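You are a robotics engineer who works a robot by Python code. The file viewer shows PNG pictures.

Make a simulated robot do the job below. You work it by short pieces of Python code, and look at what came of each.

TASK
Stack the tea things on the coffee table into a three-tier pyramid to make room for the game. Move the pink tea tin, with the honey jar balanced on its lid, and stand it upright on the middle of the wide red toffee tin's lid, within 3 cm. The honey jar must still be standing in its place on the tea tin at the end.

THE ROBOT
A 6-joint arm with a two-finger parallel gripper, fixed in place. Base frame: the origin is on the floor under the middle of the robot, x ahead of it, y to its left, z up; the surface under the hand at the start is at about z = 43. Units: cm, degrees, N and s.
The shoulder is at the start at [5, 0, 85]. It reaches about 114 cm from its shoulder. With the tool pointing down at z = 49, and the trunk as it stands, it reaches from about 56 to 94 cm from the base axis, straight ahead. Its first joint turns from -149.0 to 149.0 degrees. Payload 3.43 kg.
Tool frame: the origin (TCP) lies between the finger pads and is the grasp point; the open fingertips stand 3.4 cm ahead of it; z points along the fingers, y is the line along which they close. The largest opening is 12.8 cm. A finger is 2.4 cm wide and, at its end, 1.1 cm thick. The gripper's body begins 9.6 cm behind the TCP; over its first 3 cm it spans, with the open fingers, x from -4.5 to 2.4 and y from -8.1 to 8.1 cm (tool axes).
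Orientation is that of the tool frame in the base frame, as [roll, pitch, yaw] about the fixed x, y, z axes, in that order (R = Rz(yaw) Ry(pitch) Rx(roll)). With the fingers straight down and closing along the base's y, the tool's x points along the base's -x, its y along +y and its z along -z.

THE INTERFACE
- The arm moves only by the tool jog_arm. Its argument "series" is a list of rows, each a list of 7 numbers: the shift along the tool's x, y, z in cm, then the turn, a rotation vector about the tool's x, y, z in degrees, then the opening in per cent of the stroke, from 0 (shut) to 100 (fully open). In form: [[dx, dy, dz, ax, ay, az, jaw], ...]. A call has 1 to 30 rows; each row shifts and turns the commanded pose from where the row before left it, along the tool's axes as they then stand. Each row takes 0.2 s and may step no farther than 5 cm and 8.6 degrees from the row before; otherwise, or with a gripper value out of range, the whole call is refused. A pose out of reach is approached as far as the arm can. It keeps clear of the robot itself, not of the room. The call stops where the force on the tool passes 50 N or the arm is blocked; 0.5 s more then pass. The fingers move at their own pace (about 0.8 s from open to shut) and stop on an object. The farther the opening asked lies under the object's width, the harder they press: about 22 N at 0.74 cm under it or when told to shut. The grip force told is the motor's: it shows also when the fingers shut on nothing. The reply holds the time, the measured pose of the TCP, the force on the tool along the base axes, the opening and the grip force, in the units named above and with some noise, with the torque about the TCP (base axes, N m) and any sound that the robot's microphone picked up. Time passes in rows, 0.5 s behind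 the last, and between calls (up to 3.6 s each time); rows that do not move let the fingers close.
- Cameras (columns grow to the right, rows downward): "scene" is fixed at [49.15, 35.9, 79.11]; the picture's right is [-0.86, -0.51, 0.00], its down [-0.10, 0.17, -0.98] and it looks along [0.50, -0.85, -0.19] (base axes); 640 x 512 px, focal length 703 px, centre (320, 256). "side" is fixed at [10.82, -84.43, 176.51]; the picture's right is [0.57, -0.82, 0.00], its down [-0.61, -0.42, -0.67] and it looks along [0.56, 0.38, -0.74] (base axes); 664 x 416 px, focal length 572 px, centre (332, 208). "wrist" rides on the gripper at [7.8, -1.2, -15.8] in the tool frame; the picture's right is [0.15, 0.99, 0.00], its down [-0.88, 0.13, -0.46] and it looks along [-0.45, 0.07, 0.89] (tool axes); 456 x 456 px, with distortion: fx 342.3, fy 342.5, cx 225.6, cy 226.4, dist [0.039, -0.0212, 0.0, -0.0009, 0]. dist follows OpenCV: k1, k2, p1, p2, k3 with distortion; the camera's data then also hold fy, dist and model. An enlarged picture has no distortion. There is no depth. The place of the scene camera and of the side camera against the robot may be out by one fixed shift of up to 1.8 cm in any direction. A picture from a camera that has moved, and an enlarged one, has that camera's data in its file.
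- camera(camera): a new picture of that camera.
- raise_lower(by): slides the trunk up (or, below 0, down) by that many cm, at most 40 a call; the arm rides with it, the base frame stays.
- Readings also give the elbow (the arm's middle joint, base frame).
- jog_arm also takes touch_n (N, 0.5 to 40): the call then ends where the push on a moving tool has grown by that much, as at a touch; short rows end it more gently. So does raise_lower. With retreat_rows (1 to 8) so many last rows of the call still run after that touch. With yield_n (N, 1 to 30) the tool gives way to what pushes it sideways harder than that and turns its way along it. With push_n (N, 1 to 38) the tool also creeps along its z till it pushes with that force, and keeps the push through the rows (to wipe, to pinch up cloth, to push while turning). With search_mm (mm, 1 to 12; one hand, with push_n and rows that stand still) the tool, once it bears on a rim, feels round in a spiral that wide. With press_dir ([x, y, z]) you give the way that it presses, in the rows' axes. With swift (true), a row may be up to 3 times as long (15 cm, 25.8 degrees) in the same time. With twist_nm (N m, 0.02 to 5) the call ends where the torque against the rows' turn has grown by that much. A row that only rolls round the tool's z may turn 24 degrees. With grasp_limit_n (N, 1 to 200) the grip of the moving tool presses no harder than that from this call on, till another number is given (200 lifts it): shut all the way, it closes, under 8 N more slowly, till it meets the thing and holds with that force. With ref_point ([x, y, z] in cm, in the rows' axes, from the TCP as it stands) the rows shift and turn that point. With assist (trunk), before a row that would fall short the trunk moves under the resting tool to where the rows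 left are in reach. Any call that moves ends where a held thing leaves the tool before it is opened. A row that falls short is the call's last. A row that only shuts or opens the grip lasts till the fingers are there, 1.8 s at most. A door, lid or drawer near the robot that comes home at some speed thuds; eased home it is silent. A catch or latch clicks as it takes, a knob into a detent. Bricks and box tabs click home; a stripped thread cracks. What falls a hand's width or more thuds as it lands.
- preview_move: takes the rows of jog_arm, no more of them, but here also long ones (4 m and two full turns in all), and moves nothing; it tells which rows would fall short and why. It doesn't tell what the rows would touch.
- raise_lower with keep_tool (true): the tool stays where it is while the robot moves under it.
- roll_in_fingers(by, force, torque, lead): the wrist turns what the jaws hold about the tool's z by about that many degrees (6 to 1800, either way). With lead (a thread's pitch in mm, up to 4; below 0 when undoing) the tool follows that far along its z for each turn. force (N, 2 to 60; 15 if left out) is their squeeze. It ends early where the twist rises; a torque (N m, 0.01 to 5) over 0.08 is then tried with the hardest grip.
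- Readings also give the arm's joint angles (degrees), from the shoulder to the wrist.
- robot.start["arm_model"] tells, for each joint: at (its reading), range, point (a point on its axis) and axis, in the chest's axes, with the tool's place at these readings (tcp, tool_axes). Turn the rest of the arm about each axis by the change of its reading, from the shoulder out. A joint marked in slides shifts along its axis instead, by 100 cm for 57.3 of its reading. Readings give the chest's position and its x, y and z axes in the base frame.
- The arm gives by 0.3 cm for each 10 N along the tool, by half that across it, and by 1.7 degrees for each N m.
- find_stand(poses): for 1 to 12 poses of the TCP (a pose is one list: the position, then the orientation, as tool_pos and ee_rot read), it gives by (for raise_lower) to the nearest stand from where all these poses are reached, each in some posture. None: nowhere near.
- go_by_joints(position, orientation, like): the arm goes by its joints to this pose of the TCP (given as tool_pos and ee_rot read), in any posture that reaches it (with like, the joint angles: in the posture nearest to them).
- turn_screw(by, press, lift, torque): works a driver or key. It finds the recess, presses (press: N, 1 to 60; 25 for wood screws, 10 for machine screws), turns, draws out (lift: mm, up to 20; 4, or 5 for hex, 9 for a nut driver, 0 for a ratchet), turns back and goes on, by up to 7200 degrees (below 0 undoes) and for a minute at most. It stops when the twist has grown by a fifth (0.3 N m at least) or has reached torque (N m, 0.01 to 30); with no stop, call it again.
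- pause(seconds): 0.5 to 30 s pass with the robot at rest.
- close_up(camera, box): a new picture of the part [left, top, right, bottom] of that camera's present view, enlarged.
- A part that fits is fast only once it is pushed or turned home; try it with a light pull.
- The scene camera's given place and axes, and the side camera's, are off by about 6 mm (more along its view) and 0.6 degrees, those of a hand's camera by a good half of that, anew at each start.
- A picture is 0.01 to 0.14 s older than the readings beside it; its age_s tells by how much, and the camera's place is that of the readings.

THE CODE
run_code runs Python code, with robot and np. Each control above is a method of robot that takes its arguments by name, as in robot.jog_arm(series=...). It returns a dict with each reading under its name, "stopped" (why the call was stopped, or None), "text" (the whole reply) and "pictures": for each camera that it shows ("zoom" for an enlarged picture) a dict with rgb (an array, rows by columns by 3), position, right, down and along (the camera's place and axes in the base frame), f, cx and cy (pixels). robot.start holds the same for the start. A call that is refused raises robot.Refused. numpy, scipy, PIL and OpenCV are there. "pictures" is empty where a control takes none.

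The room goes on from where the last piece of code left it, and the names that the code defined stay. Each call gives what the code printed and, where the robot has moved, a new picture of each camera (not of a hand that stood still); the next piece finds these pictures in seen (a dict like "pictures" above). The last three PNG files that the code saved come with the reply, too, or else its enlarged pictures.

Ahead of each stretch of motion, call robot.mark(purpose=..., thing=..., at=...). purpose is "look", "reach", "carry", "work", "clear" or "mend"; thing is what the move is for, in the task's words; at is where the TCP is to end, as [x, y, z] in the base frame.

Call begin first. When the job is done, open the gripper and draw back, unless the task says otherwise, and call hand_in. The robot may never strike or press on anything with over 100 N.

Request:
begin()

```text
The code runs in /workdir/runs/start0.
time_s: 0.0
tool_pos: [74.29, -35.28, 78.16]
ee_rot: [-180.0, -0.1, 180.0]
wrist_force: [0.0, -0.5, 0.5]
torque: [0.0, -0.01, 0.04]
opening: 12.84
grasp_force: 0.2
joint angles: [27.0, 102.9, 0.0, 15.9, 0.0, -102.9, -27.0]
elbow: [65.35, -30.86, 100.52]
trunk travel left (down, up): [-32.5, 38.5]
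chest position: [0.07, 0.03, 85.01]
chest axes: [[1.0, -0.0002, 0.0001], [0.0002, 1.0, 0.0], [-0.0001, 0.0, 1.0]]
at 0 s; pictures: scene, wrist, side
```

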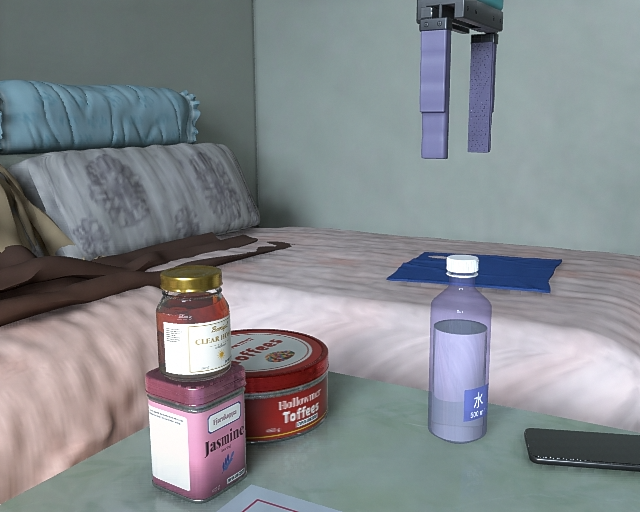

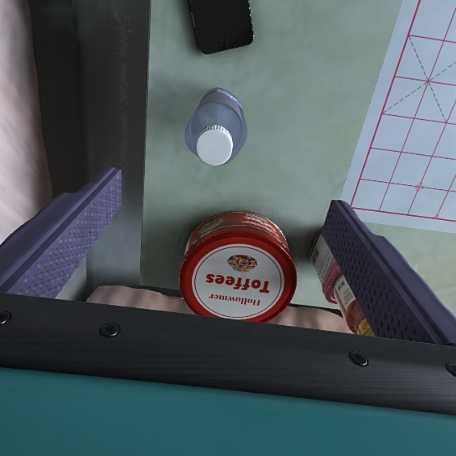

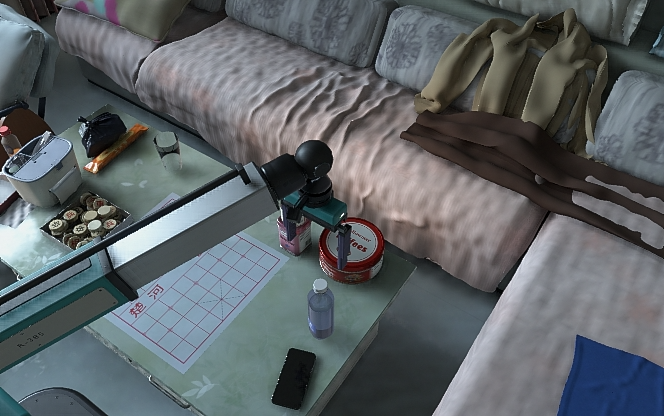

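```python
import numpy as np, json
from PIL import Image
print({k:v for k,v in robot.start.items() if k not in ('pictures',)})
for c,p in robot.start['pictures'].items():
    print(c,{k:(v if k!='rgb' else v.shape) for k,v in p.items()})
z1=robot.close_up(camera='scene',box=[120,240,360,512])
z2=robot.close_up(camera='side',box=[260,180,400,300])
z3=robot.close_up(camera='wrist',box=[160,170,400,370])
for z in (z1,z2,z3):
    print({k:(v if k!='rgb' else v.shape) for k,v in z['pictures']['zoom'].items()})
```

```text
{'stopped': None, 'text': 'time_s: 0.0\ntool_pos: [74.29, -35.28, 78.16]\nee_rot: [-180.0, -0.1, 180.0]\nwrist_force: [0.0, -0.5, 0.5]\ntorque: [0.0, -0.01, 0.04]\nopening: 12.84\ngrasp_force: 0.2\njoint angles: [27.0, 102.9, 0.0, 15.9, 0.0, -102.9, -27.0]\nelbow: [65.35, -30.86, 100.52]\ntrunk travel left (down, up): [-32.5, 38.5]\nchest position: [0.07, 0.03, 85.01]\nchest axes: [[1.0, -0.0002, 0.0001], [0.0002, 1.0, 0.0], [-0.0001, 0.0, 1.0]]', 'time_s': 0.0, 'tool_pos': [74.29, -35.28, 78.16], 'ee_rot': [-180.0, -0.1, 180.0], 'wrist_force': [0.0, -0.5, 0.5], 'torque': [0.0, -0.01, 0.04], 'opening': 12.84, 'grasp_force': 0.2, 'joint angles': [27.0, 102.9, 0.0, 15.9, 0.0, -102.9, -27.0], 'elbow': [65.35, -30.86, 100.52], 'trunk travel left (down, up)': [-32.5, 38.5], 'chest position': [0.07, 0.03, 85.01], 'chest axes': [[1.0, -0.0002, 0.0001], [0.0002, 1.0, 0.0], [-0.0001, 0.0, 1.0]], 'arm_model': {'at': [27.0, 102.92, 0.0, 15.88, 0.0, -102.92, -26.99], 'range': [[-147.0, 147.0], [38.0, 138.0], [0.0, 0.0], [0.0, 22.0], [-164.0, 164.0], [-115.0, 115.0], [-172.0, 172.0]], 'point': [[5.0, 0.0, -12.98], [5.01, 0.0, 0.02], [39.74, -17.7, 8.95], [65.56, -30.85, 15.6], [65.56, -30.85, 15.6], [74.24, -35.28, 17.83], [74.24, -35.28, 11.33]], 'axis': [[-0.0001, 0.0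, -1.0], [-0.454, -0.891, 0.0], [0.0, 0.0, 0.0], [0.8685, -0.4425, 0.2235], [0.8685, -0.4425, 0.2235], [-0.454, -0.891, 0.0001], [-0.0001, 0.0, -1.0]], 'slides': [False, False, False, True, False, False, False], 'tcp': [74.24, -35.28, -6.77], 'tool_axes': [[-1.0, 0.0003, 0.0001], [0.0003, 1.0, 0.0], [-0.0001, 0.0, -1.0]]}}
scene {'position': array([49.15, 35.9 , 79.11]), 'right': array([-0.8629, -0.5053,  0.    ]), 'down': array([-0.0981,  0.1675, -0.981 ]), 'along': array([ 0.4957, -0.8465, -0.1941]), 'f': 703.4, 'cx': 320.0, 'cy': 256.0, 'age_s': 0.111, 'rgb': (512, 640, 3)}
wrist {'position': array([ 66.47, -36.4 ,  94.01]), 'right': array([-0.1455,  0.9894,  0.001 ]), 'down': array([0.881 , 0.1291, 0.4551]), 'along': array([ 0.4501,  0.0671, -0.8904]), 'f': 342.3, 'cx': 225.6, 'cy': 226.4, 'fy': 342.5, 'dist': array([ 0.039 , -0.0212,  0.    , -0.0009,  0.    ]), 'model': 'radial', 'age_s': 0.116, 'rgb': (456, 456, 3)}
side {'position': array([ 10.82, -84.43, 176.51]), 'right': array([ 0.567 , -0.8237,  0.    ]), 'down': array([-0.6079, -0.4184, -0.6748]), 'along': array([ 0.5559,  0.3826, -0.738 ]), 'f': 571.5, 'cx': 332.0, 'cy': 208.0, 'age_s': 0.102, 'rgb': (416, 664, 3)}
{'position': array([49.15, 35.9 , 79.11]), 'right': array([-0.8629, -0.5053,  0.    ]), 'down': array([-0.0981,  0.1675, -0.981 ]), 'along': array([ 0.4957, -0.8465, -0.1941]), 'f': 1324.0, 'cx': 470.6, 'cy': 30.1, 'age_s': 0.111, 'rgb': (512, 640, 3)}
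{'position': array([ 10.82, -84.43, 176.51]), 'right': array([ 0.567 , -0.8237,  0.    ]), 'down': array([-0.6079, -0.4184, -0.6748]), 'along': array([ 0.5559,  0.3826, -0.738 ]), 'f': 1981.1, 'cx': 338.9, 'cy': 97.1, 'age_s': 0.102, 'rgb': (416, 664, 3)}
{'position': array([ 66.47, -36.4 ,  94.01]), 'right': array([-0.1455,  0.9894,  0.001 ]), 'down': array([0.881 , 0.1291, 0.4551]), 'along': array([ 0.4501,  0.0671, -0.8904]), 'f': 654.5, 'cx': 125.1, 'cy': 145.5, 'age_s': 0.116, 'rgb': (456, 456, 3)}
at 0 s; pictures: 002_zoom.png, 003_zoom.png, 004_zoom.png
```

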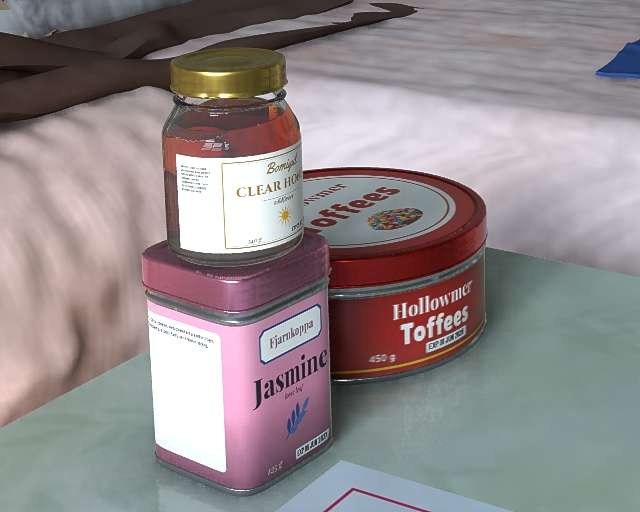

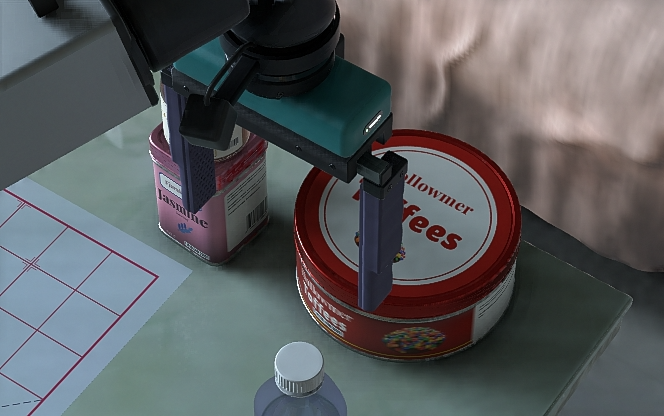

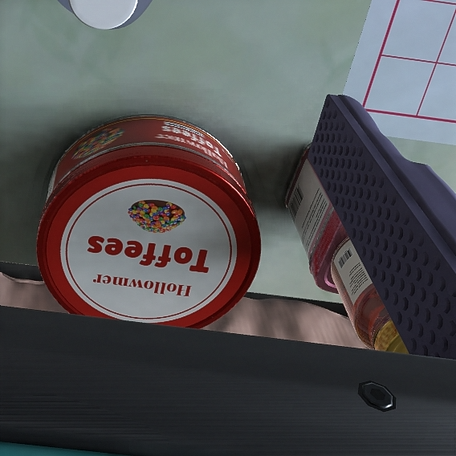

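```python
S0=robot.start['pictures']
Z1,Z2,Z3=[z['pictures']['zoom'] for z in (z1,z2,z3)]
def ray(p,u,v):
    x=(u-p['cx'])/p['f']; y=(v-p['cy'])/p.get('fy',p['f'])
    if 'dist' in p:
        import cv2
        K=np.array([[p['f'],0,p['cx']],[0,p['fy'],p['cy']],[0,0,1]])
        x,y=cv2.undistortPoints(np.array([[[u,v]]],float),K,np.array(p['dist'],float))[0,0]
    d=np.array(p['along'])+x*np.array(p['right'])+y*np.array(p['down'])
    return np.array(p['position'],float),d/np.linalg.norm(d)
def onz(p,u,v,z):
    o,d=ray(p,u,v); return o+d*(z-o[2])/d[2]
def proj(p,P):
    P=np.atleast_2d(P)-np.array(p['position'])
    x=P@p['right']/(P@p['along']); y=P@p['down']/(P@p['along'])
    if 'dist' in p:
        k1,k2,p1,p2,k3=p['dist']; r2=x*x+y*y; s=1+k1*r2+k2*r2**2+k3*r2**3
        x,y=x*s+2*p1*x*y+p2*(r2+2*x*x), y*s+p1*(r2+2*y*y)+2*p2*x*y
    return np.c_[p['cx']+p['f']*x,p['cy']+p.get('fy',p['f'])*y]
def tri(*obs):
    A=np.zeros((3,3));b=np.zeros(3);R=[]
    for p,u,v in obs:
        o,d=ray(p,u,v);M=np.eye(3)-np.outer(d,d);A+=M;b+=M@o;R.append((o,M))
    X=np.linalg.solve(A,b)
    return X.round(2),[round(float(np.linalg.norm(M@(X-o))),2) for o,M in R]
print('bottle cap',tri((S0['scene'],462.5,258),(Z2,299,360),(S0['wrist'],214.5,147)))
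print('candy',tri((Z1,395,219),(Z3,157,216)))
print('paper corner',tri((Z1,341,461),(Z2,192,271)))
print('red line corner',tri((Z1,353,489),(Z2,158,277)), tri((Z1,353,489),(Z2,158,277),(Z3,364,110)))
a=robot.close_up(camera='scene',box=[130,355,270,512])['pictures']['zoom']
b=robot.close_up(camera='scene',box=[130,255,270,395])['pictures']['zoom']
c=robot.close_up(camera='side',box=[265,200,335,265])['pictures']['zoom']
ZA,ZB,ZC=a,b,c
```

```text
bottle cap (array([ 73.99, -36.94,  63.8 ]), [0.27, 0.64, 0.71])
candy (array([ 93.41, -29.95,  51.49]), [0.22, 0.22])
paper corner (array([ 87.81, -16.34,  43.03]), [0.09, 0.09])
red line corner (array([ 85.66, -14.38,  43.04]), [0.11, 0.11]) (array([ 85.53, -13.89,  43.42]), [0.32, 0.59, 0.72])
at 0 s; pictures: 005_zoom.png, 006_zoom.png, 007_zoom.png
```

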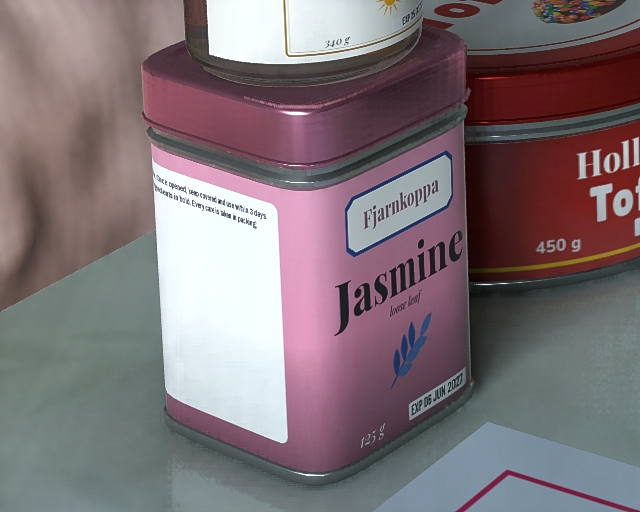

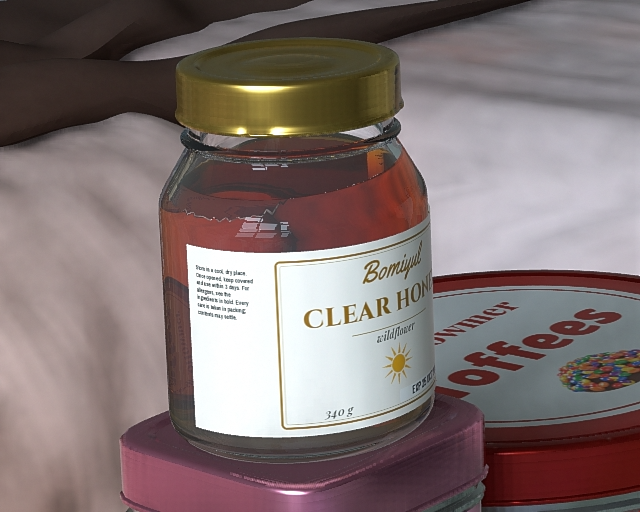

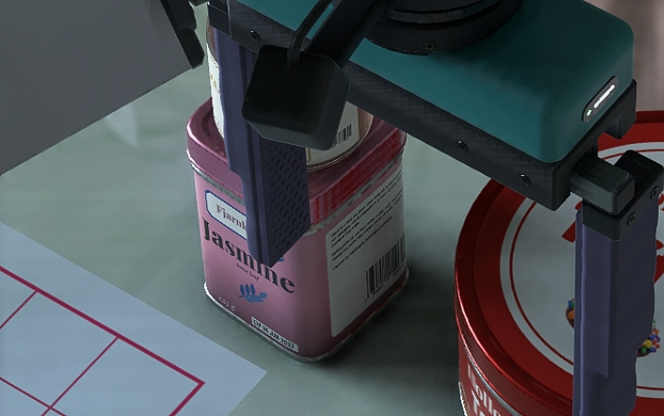

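```python
for n,p,pts in [('A',ZA,[(165,421),(200,444),(285,480),(320,486),(350,477),(410,440),(471,398)]),('C',ZC,[(207,294),(250,328),(295,359),(312,363),(330,357),(370,320),(408,281)])]:
    for u,v in pts: print(n,(u,v),onz(p,u,v,43).round(2))
print('label Fjarnkoppa', tri((ZA,346,225),(ZC,206,200)))
print('exp', tri((ZA,409,403),(ZC,251,316)),tri((ZA,466,380),(ZC,298,351)))
print('leaf', tri((ZA,412,345),(ZC,252,292)))
print('125', tri((ZA,372,436),(ZC,224,306)))
import cv2
from scipy.optimize import least_squares
# red tin rim
def fitc(P):
    P=np.array(P)[:,:2]; A=np.c_[2*P,np.ones(len(P))]; s=np.linalg.lstsq(A,(P**2).sum(1),rcond=None)[0]
    r=np.sqrt(s[2]+s[0]**2+s[1]**2); return s[:2].round(2),round(r,2),np.std(np.linalg.norm(P-s[:2],axis=1)).round(2)
# white disc on lid
for z in (50.5,51,51.5,52):
    print(z,'side',fitc([onz(Z2,u,v,z) for u,v in [(318,215),(497,215),(410,146),(410,287),(470,167),(345,267),(470,268)]]),
      'wrist',fitc([onz(Z3,u,v,z) for u,v in [(60,250),(238,252),(150,179),(150,323),(85,200),(215,203)]]))
d=robot.close_up(camera='scene',box=[215,315,345,450])['pictures']['zoom']
e=robot.close_up(camera='side',box=[305,205,400,295])['pictures']['zoom']
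f=robot.close_up(camera='wrist',box=[170,200,310,340])['pictures']['zoom']
ZD,ZE,ZF=d,e,f
```

```text
A (165, 421) [ 96.34 -11.46  43.  ]
A (200, 444) [ 94.47 -10.98  43.  ]
A (285, 480) [ 90.92 -10.72  43.  ]
A (320, 486) [ 89.82 -10.99  43.  ]
A (350, 477) [ 89.38 -11.81  43.  ]
A (410, 440) [ 89.15 -14.37  43.  ]
A (471, 398) [ 89.06 -17.35  43.  ]
C (207, 294) [ 90.03 -11.24  43.  ]
C (250, 328) [ 89.57 -14.12  43.  ]
C (295, 359) [ 89.31 -16.93  43.  ]
C (312, 363) [ 89.57 -17.71  43.  ]
C (330, 357) [ 90.31 -18.18  43.  ]
C (370, 320) [ 93.1  -18.42  43.  ]
C (408, 281) [ 95.97 -18.51  43.  ]
label Fjarnkoppa (array([ 89.58, -12.18,  50.77]), [0.06, 0.06])
exp (array([ 89.31, -14.43,  44.22]), [0.11, 0.11]) (array([ 89.21, -17.18,  43.72]), [0.11, 0.11])
leaf (array([ 89.31, -14.62,  46.06]), [0.14, 0.14])
125 (array([ 89.37, -12.82,  43.85]), [0.04, 0.04])
50.5 side (array([ 98.2 , -31.07]), np.float64(7.38), np.float64(0.04)) wrist (array([ 98.16, -29.78]), np.float64(7.23), np.float64(0.05))
51 side (array([ 97.86, -31.28]), np.float64(7.35), np.float64(0.04)) wrist (array([ 97.79, -29.85]), np.float64(7.15), np.float64(0.05))
51.5 side (array([ 97.51, -31.5 ]), np.float64(7.32), np.float64(0.04)) wrist (array([ 97.43, -29.93]), np.float64(7.07), np.float64(0.05))
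52 side (array([ 97.16, -31.71]), np.float64(7.29), np.float64(0.04)) wrist (array([ 97.06, -30.  ]), np.float64(6.98), np.float64(0.05))
at 0 s; pictures: 008_zoom.png, 009_zoom.png, 010_zoom.png
```

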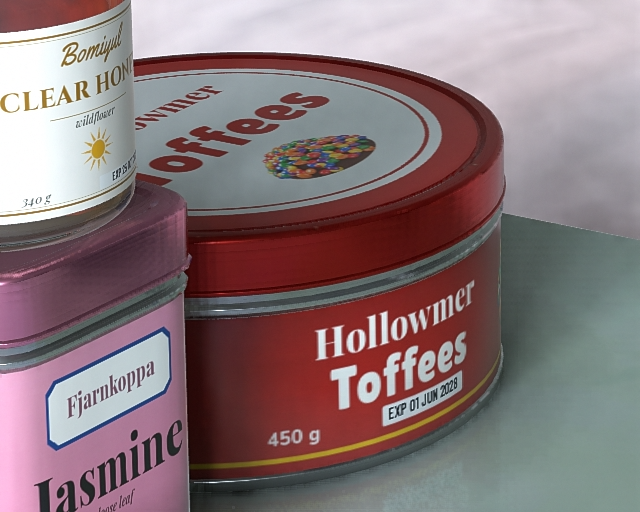

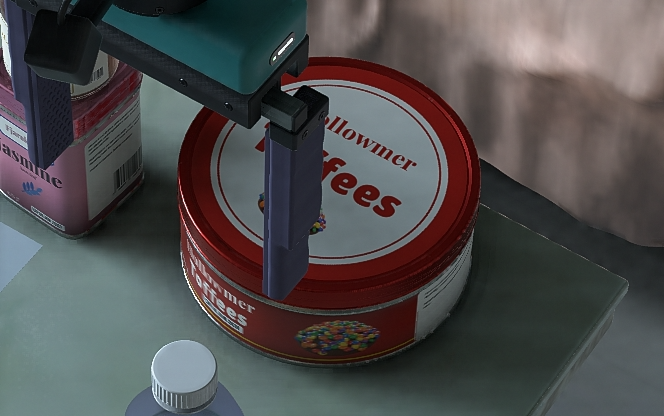

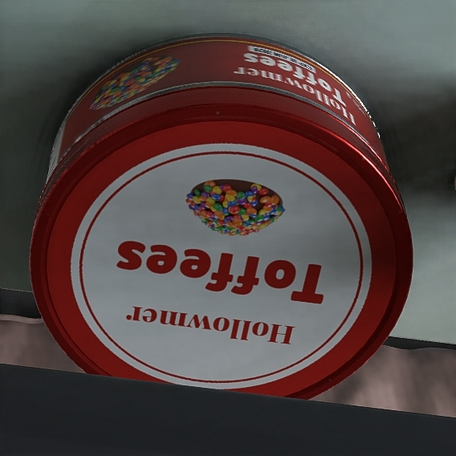

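```python
g1=robot.close_up(camera='scene',box=[400,70,520,170])['pictures']['zoom']
g2=robot.close_up(camera='side',box=[275,195,365,280])['pictures']['zoom']
from PIL import ImageDraw
def overlay(p,segs,name,scale=1.5):
    im=Image.fromarray(p['rgb']).resize((int(p['rgb'].shape[1]*scale),int(p['rgb'].shape[0]*scale)),Image.LANCZOS);dr=ImageDraw.Draw(im)
    for s in segs:
        q=(proj(p,np.array(s))+0.0)*scale
        dr.line([tuple(x) for x in q],fill=(255,255,0),width=1)
    im.save(name)
T0=np.array([74.29,-35.28,78.16])
def tips(T):
    out=[]
    for s in (1,-1):
        out.append([T+np.array([dx,s*dy,-3.4]) for dx,dy in [(-1.2,6.42),(1.2,6.42),(1.2,7.52),(-1.2,7.52),(-1.2,6.42)]])
    return out
overlay(g1,tips(T0),'o1.png');overlay(g2,tips(T0),'o2.png');overlay(S0['wrist'],tips(T0),'o3.png',2)
```

```text
at 0 s; pictures: o1.png, o2.png, o3.png
```

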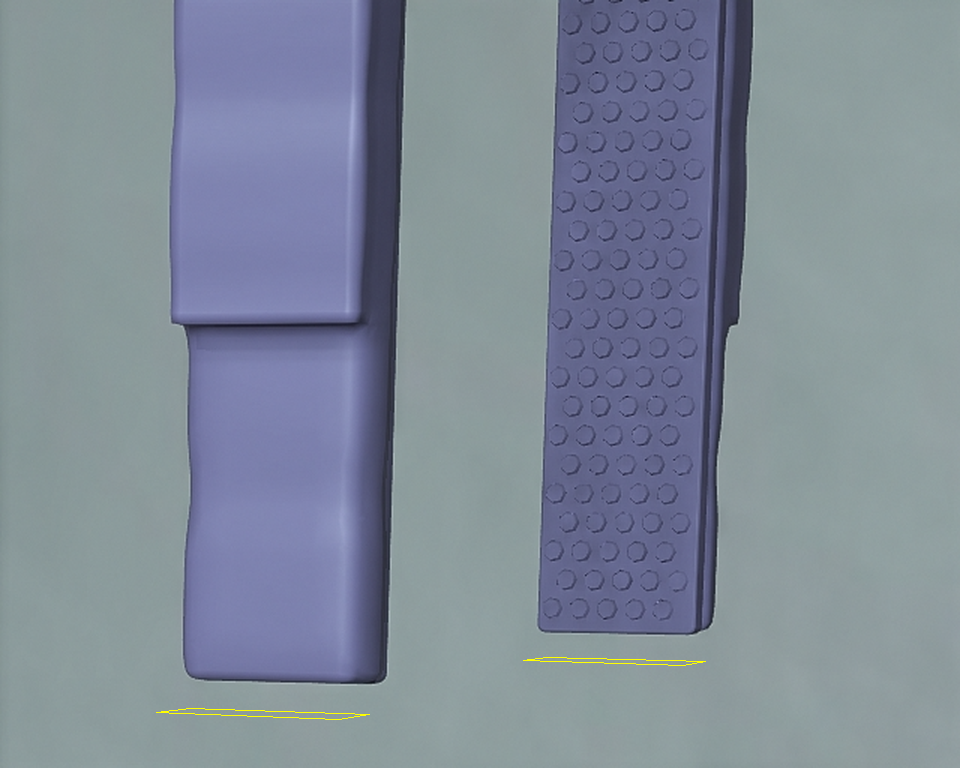

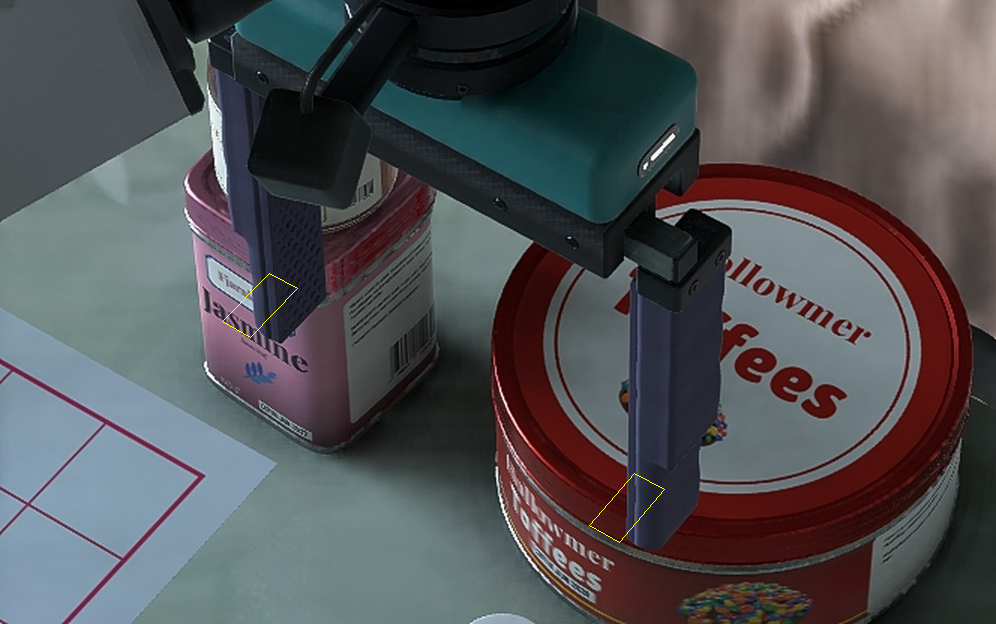

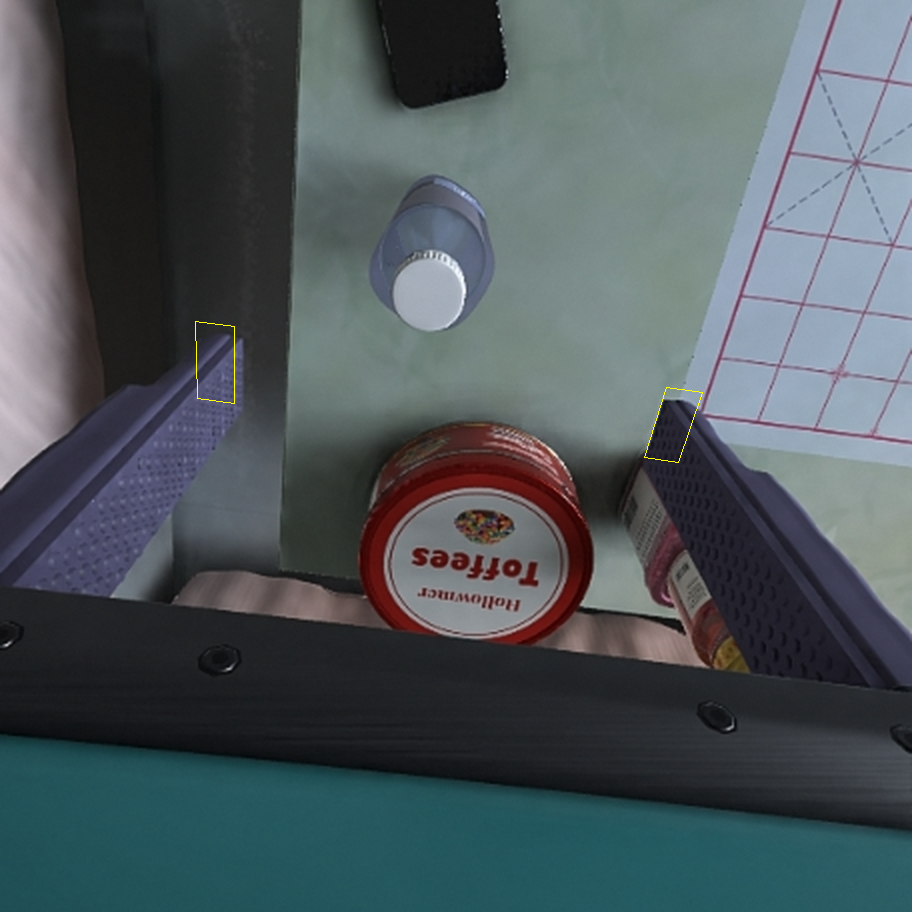

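```python
h1=robot.close_up(camera='wrist',box=[300,100,456,256])['pictures']['zoom']
h2=robot.close_up(camera='side',box=[200,230,340,416])['pictures']['zoom']
h3=robot.close_up(camera='wrist',box=[90,0,290,220])['pictures']['zoom']
```

```text
at 0 s; pictures: 013_zoom.png, 014_zoom.png, 015_zoom.png
```

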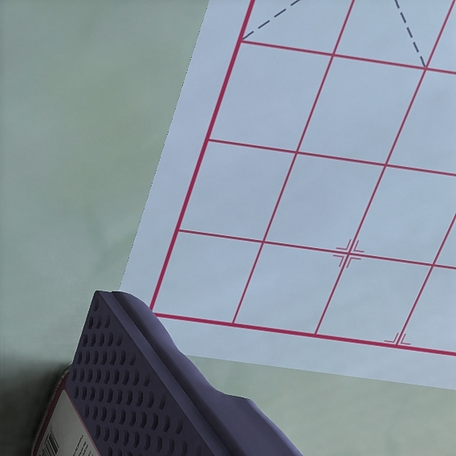

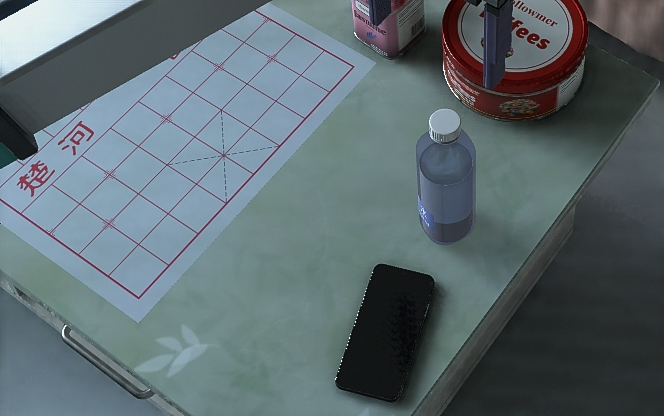

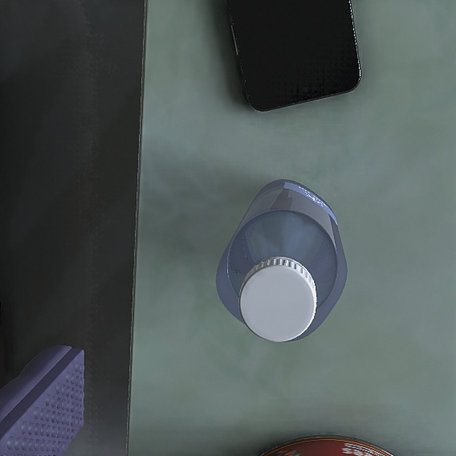

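```python
from scipy.spatial.transform import Rotation as Rot
H1,H2,H3=h1,h2,h3
def corr(p,dp,dr,base=None):
    q=dict(p); R=Rot.from_rotvec(np.radians(dr)).as_matrix()
    q['position']=np.array(p['position'])+dp
    for k in('right','down','along'): q[k]=R@np.array(p[k])
    return q
# tie points: name -> (z-known?, obs list of (cam, pic,u,v))
ties={
 'redcorner':(1,[('sc',ZA,508,472),('si',ZC,203,383),('w',H1,152,314)]),
 'papercorner':(1,[('sc',ZA,490,422),('si',ZC,267,372)]),
 'cannon':(1,[('si',H2,271.5,58.5),('w',H1,349,253.5)]),
 'palace':(1,[('si',H2,224,154.5),('w',S0['wrist'],428.5,81)]),
 'pal2':(1,[('si',H2,279,146),('w',H1,241,41)]),
 'pal3':(1,[('si',H2,223,110),('w',H1,426,68)]),
 'cap':(0,[('sc',S0['scene'],462.5,257.5),('si',ZE,184,366),('w',H3,277.5,303)]),
 'candy':(0,[('sc',ZD,319,157),('w',ZF,236,207)]),
 's_end':(0,[('sc',ZD,316,100),('w',ZF,131,256),('si',ZE,386,206)]),
 'expL':(0,[('sc',ZA,409,403),('si',ZC,251,316)]),
 'leaf':(0,[('sc',ZA,412,345),('si',ZC,252,292)]),
 '125':(0,[('sc',ZA,372,436),('si',ZC,224,306)]),
}
fing=[('sc',g1,539/1.5,632/1.5,[1.2,-6.42,-3.4]),('sc',g1,697/1.5,634/1.5,[-1.2,-6.42,-3.4]),('sc',g1,387/1.5,683/1.5,[-1.2,6.42,-3.4]),
      ('si',g2,281/1.5,343/1.5,[-1.2,6.42,-3.4]),('si',g2,326/1.5,298/1.5,[1.2,6.42,-3.4]),('si',g2,628/1.5,540/1.5,[-1.2,-6.42,-3.4]),
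      ('w',H1,95,291,[-1.2,6.42,-3.4]),('w',H3,84,350,[-1.2,-6.42,-3.4]),('w',H3,84,420,[1.2,-6.42,-3.4])]
names=list(ties)
X0=np.array([tri(*[(p,u,v) for _,p,u,v in ties[n][1]])[0] for n in names])
def unpack(x):
    sh=x[:3]; C={'sc':(sh+x[3:6],x[6:9]),'si':(sh+x[9:12],x[12:15]),'w':(x[15:18],x[18:21])}
    return C,x[21],x[22:].reshape(-1,3)
def res(x):
    C,zt,X=unpack(x); r=[x[:3]/1.0,x[3:6]/.4,x[6:9]/.4,x[9:12]/.4,x[12:15]/.4,x[15:18]/.22,x[18:21]/.22,[(zt-43)/.4]]
    def rr(c,p,u,v,P,s):
        q=corr(p,*C[c]); dist=np.linalg.norm(P-q['position'])
        return (proj(q,P)[0]-[u,v])/q['f']*dist/s
    for n,P in zip(names,X):
        if ties[n][0]: r.append([(P[2]-zt)/.02])
        for c,p,u,v in ties[n][1]: r.append(rr(c,p,u,v,P,.1))
    for c,p,u,v,o in fing: r.append(rr(c,p,u,v,T0+np.array(o),.1))
    return np.concatenate(r)
sol=least_squares(res,np.r_[np.zeros(21),43,X0.ravel()],loss='soft_l1')
C,zt,X=unpack(sol.x); print({k:(a.round(2),b.round(2)) for k,(a,b) in C.items()},zt)
for n,P in zip(names,X): print(n,P.round(2))
print(np.abs(sol.fun).max(), np.sqrt((sol.fun**2).mean()))
cA,cB,cD,c1=[corr(p,*C['sc']) for p in (ZA,ZB,ZD,Z1)]; cC,cE=[corr(p,*C['si']) for p in (ZC,ZE)]; cF=corr(ZF,*C['w'])
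for n,p,pts in [('A',cA,[(165,421),(200,444),(285,480),(320,486),(350,477),(410,440),(471,398)]),('C',cC,[(207,294),(250,328),(295,359),(312,363),(330,357),(370,320),(408,281)])]:
    for u,v in pts: print(n,(u,v),onz(p,u,v,zt).round(2))
```

```text
{'sc': (array([-0.15,  1.17, -0.46]), array([ 0.1 , -0.53, -0.05])), 'si': (array([ 0.25,  1.25, -0.76]), array([ 0.01, -0.03,  0.12])), 'w': (array([-0.35, -0.1 ,  0.3 ]), array([-0.14,  0.08, -0.03]))} 42.87189973924675
redcorner [ 85.63 -13.07  42.87]
papercorner [ 87.78 -15.18  42.87]
cannon [80.61 -3.5  42.87]
palace [65.88 -8.43 42.87]
pal2 [ 70.8  -13.17  42.87]
pal3 [70.78 -3.68 42.87]
cap [ 73.88 -36.45  63.53]
candy [ 93.95 -29.88  50.74]
s_end [ 97.23 -34.42  50.88]
expL [ 89.28 -13.19  44.03]
leaf [ 89.27 -13.38  45.86]
125 [ 89.35 -11.57  43.67]
1.824432150949258 0.5411675984661856
A (165, 421) [ 96.5  -10.3   42.87]
A (200, 444) [94.61 -9.8  42.87]
A (285, 480) [91.02 -9.49 42.87]
A (320, 486) [89.92 -9.74 42.87]
A (350, 477) [ 89.47 -10.56  42.87]
A (410, 440) [ 89.22 -13.1   42.87]
A (471, 398) [ 89.13 -16.07  42.87]
C (207, 294) [ 89.84 -10.11  42.87]
C (250, 328) [ 89.39 -12.98  42.87]
C (295, 359) [ 89.14 -15.77  42.87]
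C (312, 363) [ 89.39 -16.55  42.87]
C (330, 357) [ 90.14 -17.02  42.87]
C (370, 320) [ 92.91 -17.25  42.87]
C (408, 281) [ 95.77 -17.33  42.87]
at 0 s; pictures: none, as the robot has not moved
```

```python
def rbox(cx,cy,w,d,yaw,z,r=1.1):
    pts=[]
    for k,(sx,sy) in enumerate([(1,1),(-1,1),(-1,-1),(1,-1)]):
        for a in np.radians(np.linspace(0,90,7)+90*k):
            pts.append([sx*(d/2-r)+r*np.cos(a),sy*(w/2-r)+r*np.sin(a)])
    pts=np.array(pts+[pts[0]]); c,s=np.cos(np.radians(yaw)),np.sin(np.radians(yaw))
    return np.c_[cx+c*pts[:,0]-s*pts[:,1],cy+s*pts[:,0]+c*pts[:,1],np.full(len(pts),z)]
def circ(cx,cy,r,z):
    a=np.linspace(0,2*np.pi,73); return np.c_[cx+r*np.cos(a),cy+r*np.sin(a),np.full(73,z)]
for z in (50.4,50.8,51.2):
    print(z,'side',fitc([onz(cE,u,v,z) for u,v in [(199,185),(448,182),(330,79),(330,279),(408,110),(235,250),(410,254)]]),
      'wrist',fitc([onz(cF,u,v,z) for u,v in [(70,266),(372,268),(220,143),(200,385),(118,178),(330,182),(330,352)]]),
      'scene',fitc([onz(cD,u,v,z) for u,v in [(442,130),(240,69),(150,76),(360,85),(200,216),(330,199),(415,165)]]))
px,py,pyaw=93.0,-13.45,-4.5
segs=[rbox(px,py,7.5,7.5,pyaw,zt),rbox(px,py,7.5,7.5,pyaw,51.8),rbox(px,py,7.6,7.6,pyaw,53.6),circ(px,py,3.2,54.2),circ(px,py,3.2,60),circ(px,py,2.7,63.3),circ(97.6,-30.2,9.1,50.9),circ(97.6,-30.2,9.0,zt)]
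overlay(c1,segs,'o1.png',1.8);overlay(cC,segs,'o2.png');overlay(corr(Z3,*C['w']),segs,'o3.png',2)
```

```text
50.4 side (array([ 97.38, -29.85]), np.float64(7.71), np.float64(0.11)) wrist (array([ 97.95, -29.91]), np.float64(7.22), np.float64(0.09)) scene (array([ 98.72, -30.72]), np.float64(7.33), np.float64(0.12))
50.8 side (array([ 97.1 , -30.02]), np.float64(7.68), np.float64(0.11)) wrist (array([ 97.66, -29.97]), np.float64(7.16), np.float64(0.09)) scene (array([ 98.01, -29.76]), np.float64(7.23), np.float64(0.11))
51.2 side (array([ 96.83, -30.19]), np.float64(7.66), np.float64(0.11)) wrist (array([ 97.37, -30.03]), np.float64(7.09), np.float64(0.09)) scene (array([ 97.31, -28.8 ]), np.float64(7.12), np.float64(0.11))
at 0 s; pictures: o1.png, o2.png, o3.png
```

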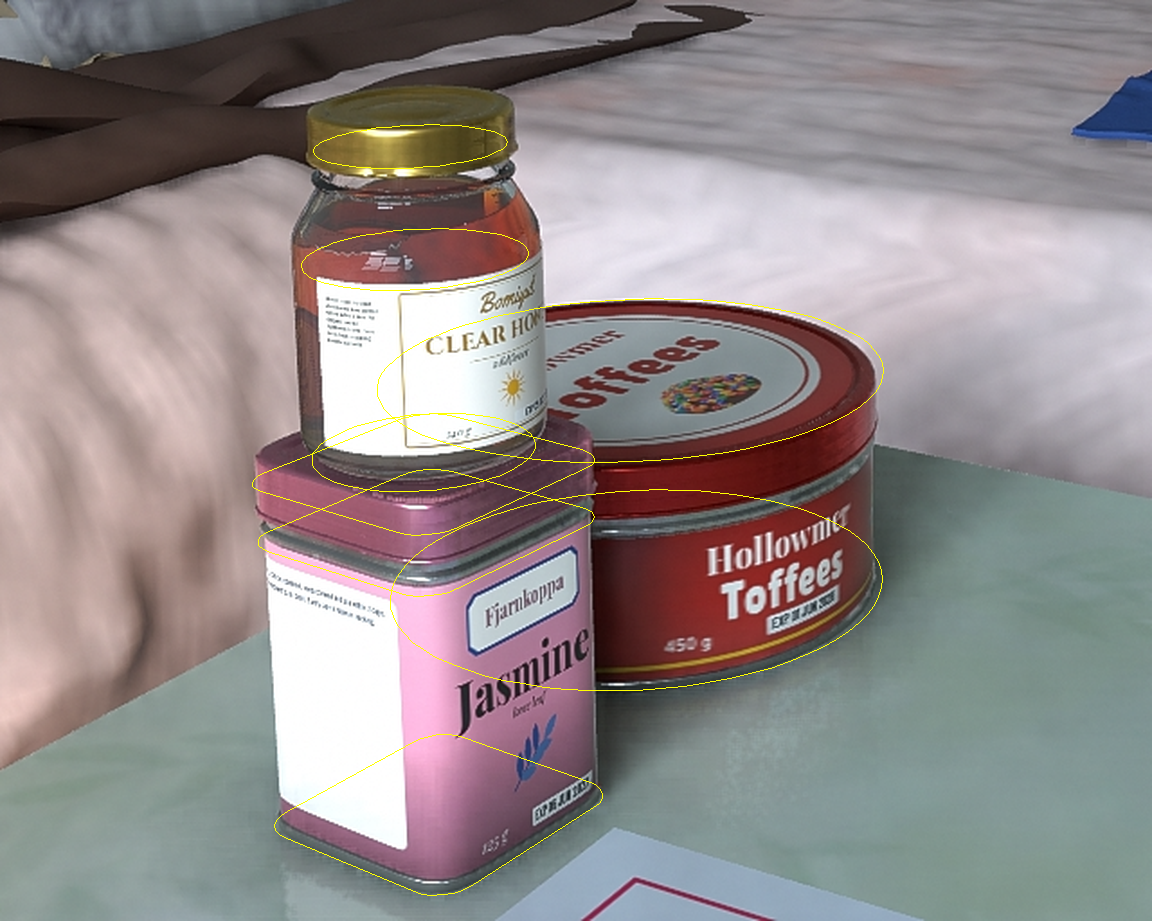

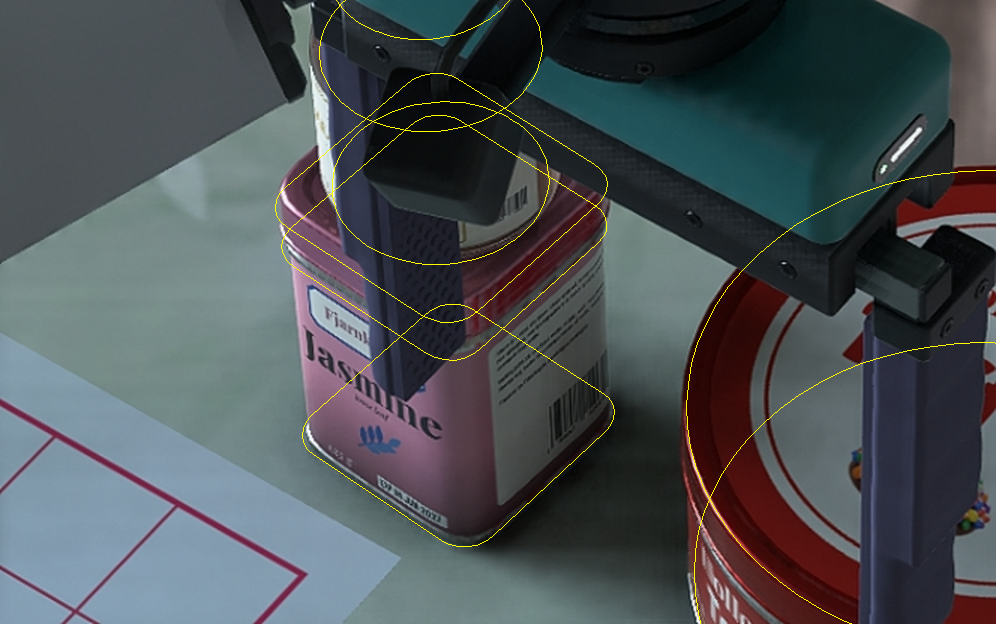

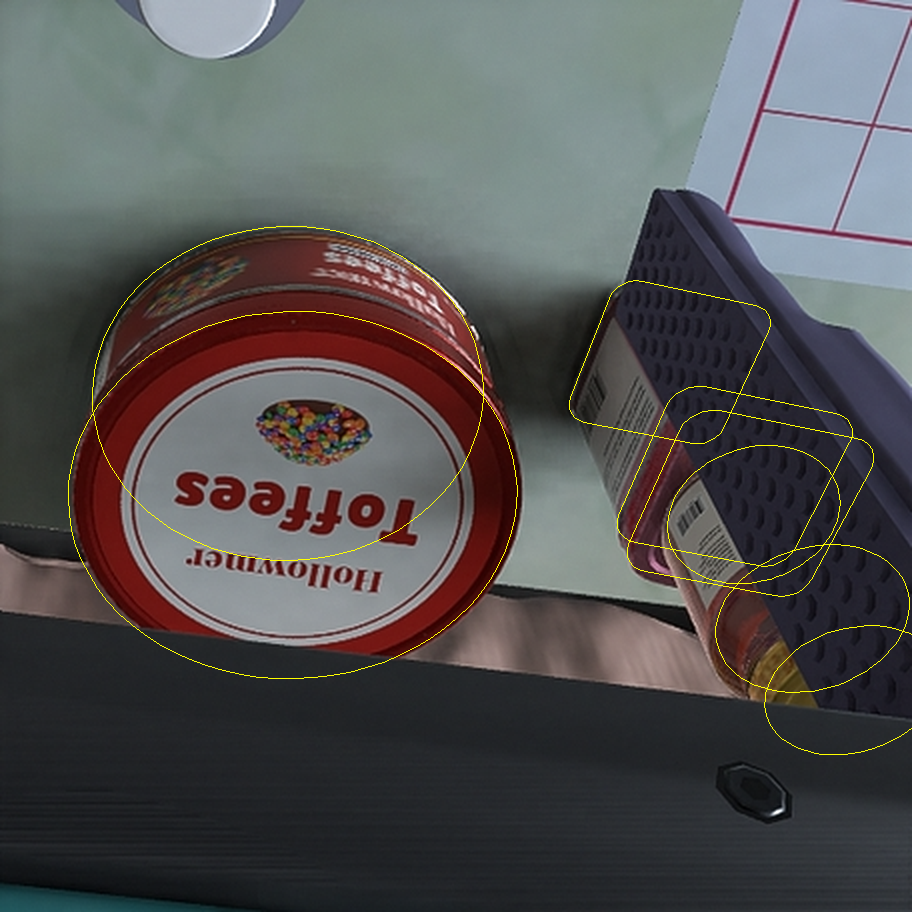

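```python
def Rt(th,ps):
    th,ps=np.radians([th,ps]); z=np.array([np.cos(th)*np.cos(ps),np.cos(th)*np.sin(ps),-np.sin(th)]); y=np.array([-np.sin(ps),np.cos(ps),0]); return np.c_[np.cross(y,z),y,z]
def rpy(R): return Rot.from_matrix(R).as_euler('xyz',degrees=True)
def Rof(r): return Rot.from_euler('xyz',r['ee_rot'],degrees=True).as_matrix()
def rows_from(P0,R0,poses):
    rows=[];P,R=np.array(P0,float),R0
    for Pn,Rn,j in poses:
        rows.append([*(R.T@(Pn-P)),*np.degrees(Rot.from_matrix(R.T@Rn).as_rotvec()),j]); P,R=Pn,Rn
    return [[round(float(v),4) for v in r] for r in rows]
def ease(t): return t*t*(3-2*t)
def joints(P,R,zs=85):
    W=P-24.6*R[:,2]; d=W-[5,0,zs]; L=np.linalg.norm(d); a=d/L
    az=np.arctan2(a[1],a[0]); el=np.arcsin(a[2]); side=np.array([-np.sin(az),np.cos(az),0]); dn=np.cross(side,a)
    t=R[:,2]; return dict(W=W.round(1),L=round(L,1),az=round(np.degrees(az),1),el=round(np.degrees(el),1),j5=round(np.degrees(np.arccos(t@a)),1),j4=round(np.degrees(np.arctan2(t@side,t@dn)),1))
def bez(pts,t):
    pts=[np.array(p,float) for p in pts]
    while len(pts)>1: pts=[(1-t)*a+t*b for a,b in zip(pts,pts[1:])]
    return pts[0]
def handpts(P,R,op):
    L=[]
    for z in np.linspace(-9.6,3.4,8):
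        for s in(1,-1):
            for x in(-1.2,1.2): L.append([x,s*(op/2+(1.1 if z>-1 else 1.8)),z])
    for z in(-9.6,-12.6,-16):
        for x in(-4.5,2.4):
            for y in np.linspace(-8.1,8.1,7): L.append([x,y,z])
    for dx in(-2.3,2.3):
        for dy in(-2.3,2.3):
            for dz in(-3.5,1): L.append([7.8+dx,-1.2+dy,-15.8+dz])
    for z in(-18,-21,-24.6,-28):
        for a in np.linspace(0,2*np.pi,12,endpoint=False): L.append([5*np.cos(a),5*np.sin(a),z])
    return P+np.array(L)@R.T
def dcyl(Q,c,r,top):
    h=np.linalg.norm(Q[:,:2]-c,axis=1)-r; v=Q[:,2]-top
    return round(float(np.where((h>0)&(v>0),np.hypot(h,v),np.maximum(h,v)).min()),1)
def clear(P,R,op):
    Q=handpts(P,R,op); return dict(bottle=dcyl(Q,[73.9,-36.45],3.4,63.6),red=dcyl(Q,[97.7,-29.95],9.05,51),jar=dcyl(Q,[93,-13.45],3.6,64.5),table=round(Q[:,2].min()-zt,1))
TH=29;PS=-4.5
Rg=Rt(TH,PS);Pg=np.array([93.0,-13.45,48.3]);Ppre=Pg-11*Rg[:,2]
R0=Rt(90,0);N=16
path1=[]
for i in range(1,N+1):
    s=ease(i/N)
    P=bez([T0,[76,-24,76],Ppre-8*Rg[:,2]+[2,0,3],Ppre],s); R=Rt(90+(TH-90)*s,PS*s); j=100+(76-100)*s
    path1.append((P,R,j)); print(P.round(1),joints(P,R),clear(P,R,j*.128))
rows1=rows_from(T0,R0,path1)
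print(np.max([np.linalg.norm(r[:3]) for r in rows1]),np.max([np.linalg.norm(r[3:6]) for r in rows1]))
print('grasp',joints(Pg,Rg),clear(Pg,Rg,9.7))
for ps in(-4.5,-12,-18):
    Pd=np.array([97.7,-29.95,56.3]);print('dest',ps,joints(Pd,Rt(TH,ps)),clear(Pd,Rt(TH,ps),9.7))
print(robot.preview_move(series=rows1+[[0,0,11,0,0,0,76]])['text'])
```

```text
[ 74.3 -34.9  78.1] {'W': array([ 74.1, -34.9, 102.7]), 'L': np.float64(79.4), 'az': np.float64(-26.8), 'el': np.float64(12.9), 'j5': np.float64(102.3), 'j4': np.float64(0.3)} {'bottle': 11.4, 'red': 27.1, 'jar': 21.3, 'table': np.float64(31.8)}
[ 74.5 -33.8  77.8] {'W': array([ 73.4, -33.8, 102.4]), 'L': np.float64(78.3), 'az': np.float64(-26.3), 'el': np.float64(12.8), 'j5': np.float64(100.5), 'j4': np.float64(1.2)} {'bottle': 10.9, 'red': 26.8, 'jar': 20.4, 'table': np.float64(31.5)}
[ 74.8 -32.2  77.2] {'W': array([ 72.4, -32.1, 101.7]), 'L': np.float64(76.5), 'az': np.float64(-25.5), 'el': np.float64(12.6), 'j5': np.float64(97.5), 'j4': np.float64(2.4)} {'bottle': 10.1, 'red': 26.3, 'jar': 19.1, 'table': np.float64(30.9)}
[ 75.2 -30.   76.3] {'W': array([ 71.1, -29.9, 100.5]), 'L': np.float64(74.2), 'az': np.float64(-24.4), 'el': np.float64(12.1), 'j5': np.float64(93.3), 'j4': np.float64(3.8)} {'bottle': 9.1, 'red': 25.6, 'jar': 17.2, 'table': np.float64(29.8)}
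[ 75.6 -27.5  74.8] {'W': array([ 69.6, -27.4,  98.6]), 'L': np.float64(71.5), 'az': np.float64(-23.0), 'el': np.float64(11.0), 'j5': np.float64(87.8), 'j4': np.float64(5.2)} {'bottle': 7.6, 'red': 23.9, 'jar': 15.0, 'table': np.float64(28.3)}
[ 76.2 -24.8  72.8] {'W': array([ 68.1, -24.6,  96. ]), 'L': np.float64(68.6), 'az': np.float64(-21.3), 'el': np.float64(9.2), 'j5': np.float64(81.1), 'j4': np.float64(6.5)} {'bottle': 5.8, 'red': 21.7, 'jar': 12.7, 'table': np.float64(26.3)}
[ 76.9 -22.1  70.4] {'W': array([ 66.5, -21.8,  92.7]), 'L': np.float64(65.7), 'az': np.float64(-19.5), 'el': np.float64(6.7), 'j5': np.float64(73.1), 'j4': np.float64(7.6)} {'bottle': 5.7, 'red': 19.3, 'jar': 10.5, 'table': np.float64(23.9)}
[ 77.6 -19.6  67.7] {'W': array([ 65.1, -19.1,  88.9]), 'L': np.float64(63.2), 'az': np.float64(-17.6), 'el': np.float64(3.5), 'j5': np.float64(64.2), 'j4': np.float64(8.6)} {'bottle': 7.6, 'red': 16.9, 'jar': 8.8, 'table': np.float64(21.3)}
[ 78.5 -17.3  64.8] {'W': array([ 64. , -16.6,  84.7]), 'L': np.float64(61.3), 'az': np.float64(-15.8), 'el': np.float64(-0.3), 'j5': np.float64(54.6), 'j4': np.float64(9.4)} {'bottle': 9.0, 'red': 14.6, 'jar': 7.9, 'table': np.float64(18.5)}
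[ 79.4 -15.5  62.1] {'W': array([ 63.1, -14.6,  80.4]), 'L': np.float64(60.0), 'az': np.float64(-14.1), 'el': np.float64(-4.4), 'j5': np.float64(44.9), 'j4': np.float64(10.4)} {'bottle': 10.7, 'red': 12.5, 'jar': 7.4, 'table': np.float64(15.8)}
[ 80.3 -14.2  59.5] {'W': array([ 62.4, -13.1,  76.4]), 'L': np.float64(59.5), 'az': np.float64(-12.8), 'el': np.float64(-8.3), 'j5': np.float64(35.8), 'j4': np.float64(11.7)} {'bottle': 11.6, 'red': 10.8, 'jar': 6.9, 'table': np.float64(13.5)}
[ 81.3 -13.3  57.4] {'W': array([ 62.1, -12. ,  72.7]), 'L': np.float64(59.6), 'az': np.float64(-11.9), 'el': np.float64(-11.9), 'j5': np.float64(27.6), 'j4': np.float64(13.8)} {'bottle': 12.4, 'red': 9.4, 'jar': 6.4, 'table': np.float64(11.5)}
[ 82.1 -12.8  55.7] {'W': array([ 61.9, -11.4,  69.7]), 'L': np.float64(60.0), 'az': np.float64(-11.3), 'el': np.float64(-14.8), 'j5': np.float64(20.9), 'j4': np.float64(16.9)} {'bottle': 12.7, 'red': 8.4, 'jar': 5.9, 'table': np.float64(9.9)}
[ 82.8 -12.7  54.6] {'W': array([ 61.9, -11.1,  67.5]), 'L': np.float64(60.6), 'az': np.float64(-11.1), 'el': np.float64(-16.8), 'j5': np.float64(16.0), 'j4': np.float64(21.3)} {'bottle': 12.9, 'red': 7.6, 'jar': 5.4, 'table': np.float64(8.9)}
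[ 83.2 -12.7  53.9] {'W': array([ 61.9, -11. ,  66.1]), 'L': np.float64(61.0), 'az': np.float64(-11.0), 'el': np.float64(-18.1), 'j5': np.float64(13.0), 'j4': np.float64(25.9)} {'bottle': 13.0, 'red': 7.2, 'jar': 5.0, 'table': np.float64(8.3)}
[ 83.4 -12.7  53.6] {'W': array([ 62. , -11. ,  65.6]), 'L': np.float64(61.2), 'az': np.float64(-10.9), 'el': np.float64(-18.5), 'j5': np.float64(12.0), 'j4': np.float64(28.1)} {'bottle': 13.0, 'red': 7.0, 'jar': 4.9, 'table': np.float64(8.1)}
3.807975454227613 5.704373657992611
grasp {'W': array([ 71.6, -11.8,  60.2]), 'L': np.float64(72.0), 'az': np.float64(-10.0), 'el': np.float64(-20.1), 'j5': np.float64(10.2), 'j4': np.float64(28.4)} {'bottle': 13.1, 'red': 1.4, 'jar': 2.4, 'table': np.float64(2.7)}
dest -4.5 {'W': array([ 76.3, -28.3,  68.2]), 'L': np.float64(78.5), 'az': np.float64(-21.6), 'el': np.float64(-12.3), 'j5': np.float64(23.1), 'j4': np.float64(41.1)} {'bottle': 1.7, 'red': 2.6, 'jar': 4.4, 'table': np.float64(10.7)}
dest -12 {'W': array([ 76.7, -25.5,  68.2]), 'L': np.float64(77.9), 'az': np.float64(-19.6), 'el': np.float64(-12.4), 'j5': np.float64(18.0), 'j4': np.float64(21.9)} {'bottle': 4.0, 'red': 2.6, 'jar': 3.6, 'table': np.float64(10.7)}
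dest -18 {'W': array([ 77.2, -23.3,  68.2]), 'L': np.float64(77.7), 'az': np.float64(-17.9), 'el': np.float64(-12.5), 'j5': np.float64(16.5), 'j4': np.float64(-0.4)} {'bottle': 4.3, 'red': 2.6, 'jar': 2.5, 'table': np.float64(10.7)}
every row is in reach
at 0 s; pictures: scene, wrist, side
```

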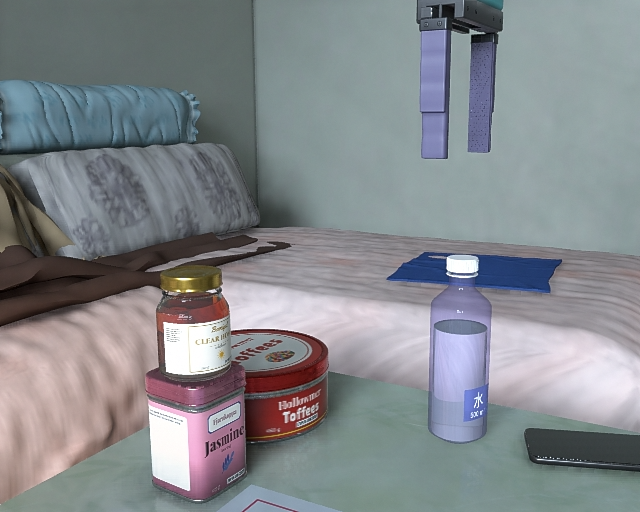

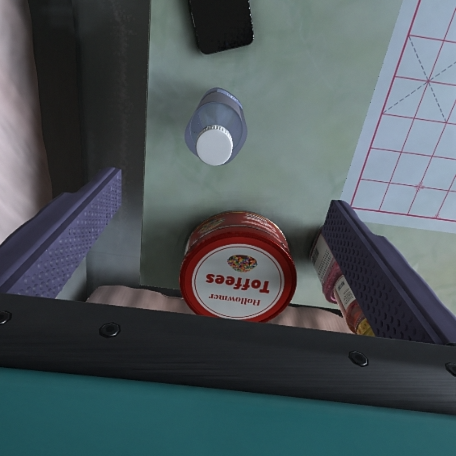

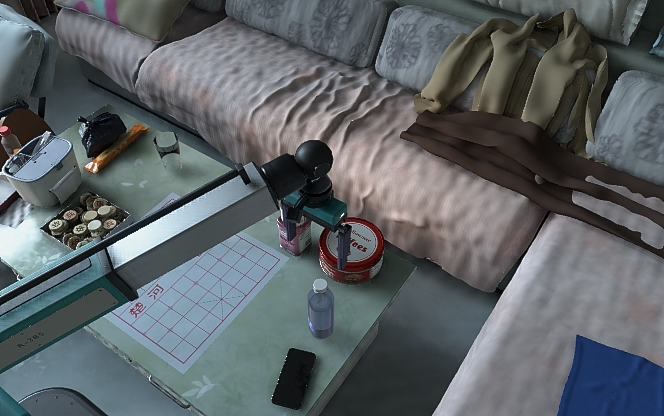

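```python
robot.mark(purpose='reach',thing='pink tea tin',at=[float(v) for v in Ppre.round(1)])
r=robot.jog_arm(series=rows1)
print(r['text']); print(Ppre, rpy(Rg))
Pc,Rc=Ppre.copy(),Rg.copy()
```

```text
time_s: 4.2
tool_pos: [83.37, -12.68, 53.72]
ee_rot: [-179.7, 61.1, 175.6]
wrist_force: [0.4, -0.1, 0.0]
torque: [-0.01, 0.01, 0.0]
opening: 9.78
grasp_force: 0.1
joint angles: [10.9, 71.5, 0.0, 5.2, 28.1, -11.9, -30.8]
elbow: [52.68, -9.14, 68.97]
joints allow a turn about the tool's z of: [200.0, -140.0]
trunk travel left (down, up): [-32.5, 38.5]
chest position: [0.07, 0.03, 85.01]
chest axes: [[1.0, -0.0002, 0.0001], [0.0002, 1.0, 0.0], [-0.0001, 0.0, 1.0]]
[ 83.40884099 -12.69515942  53.63290582] [180.   61.  175.5]
at 4 s; pictures: scene, wrist, side
```

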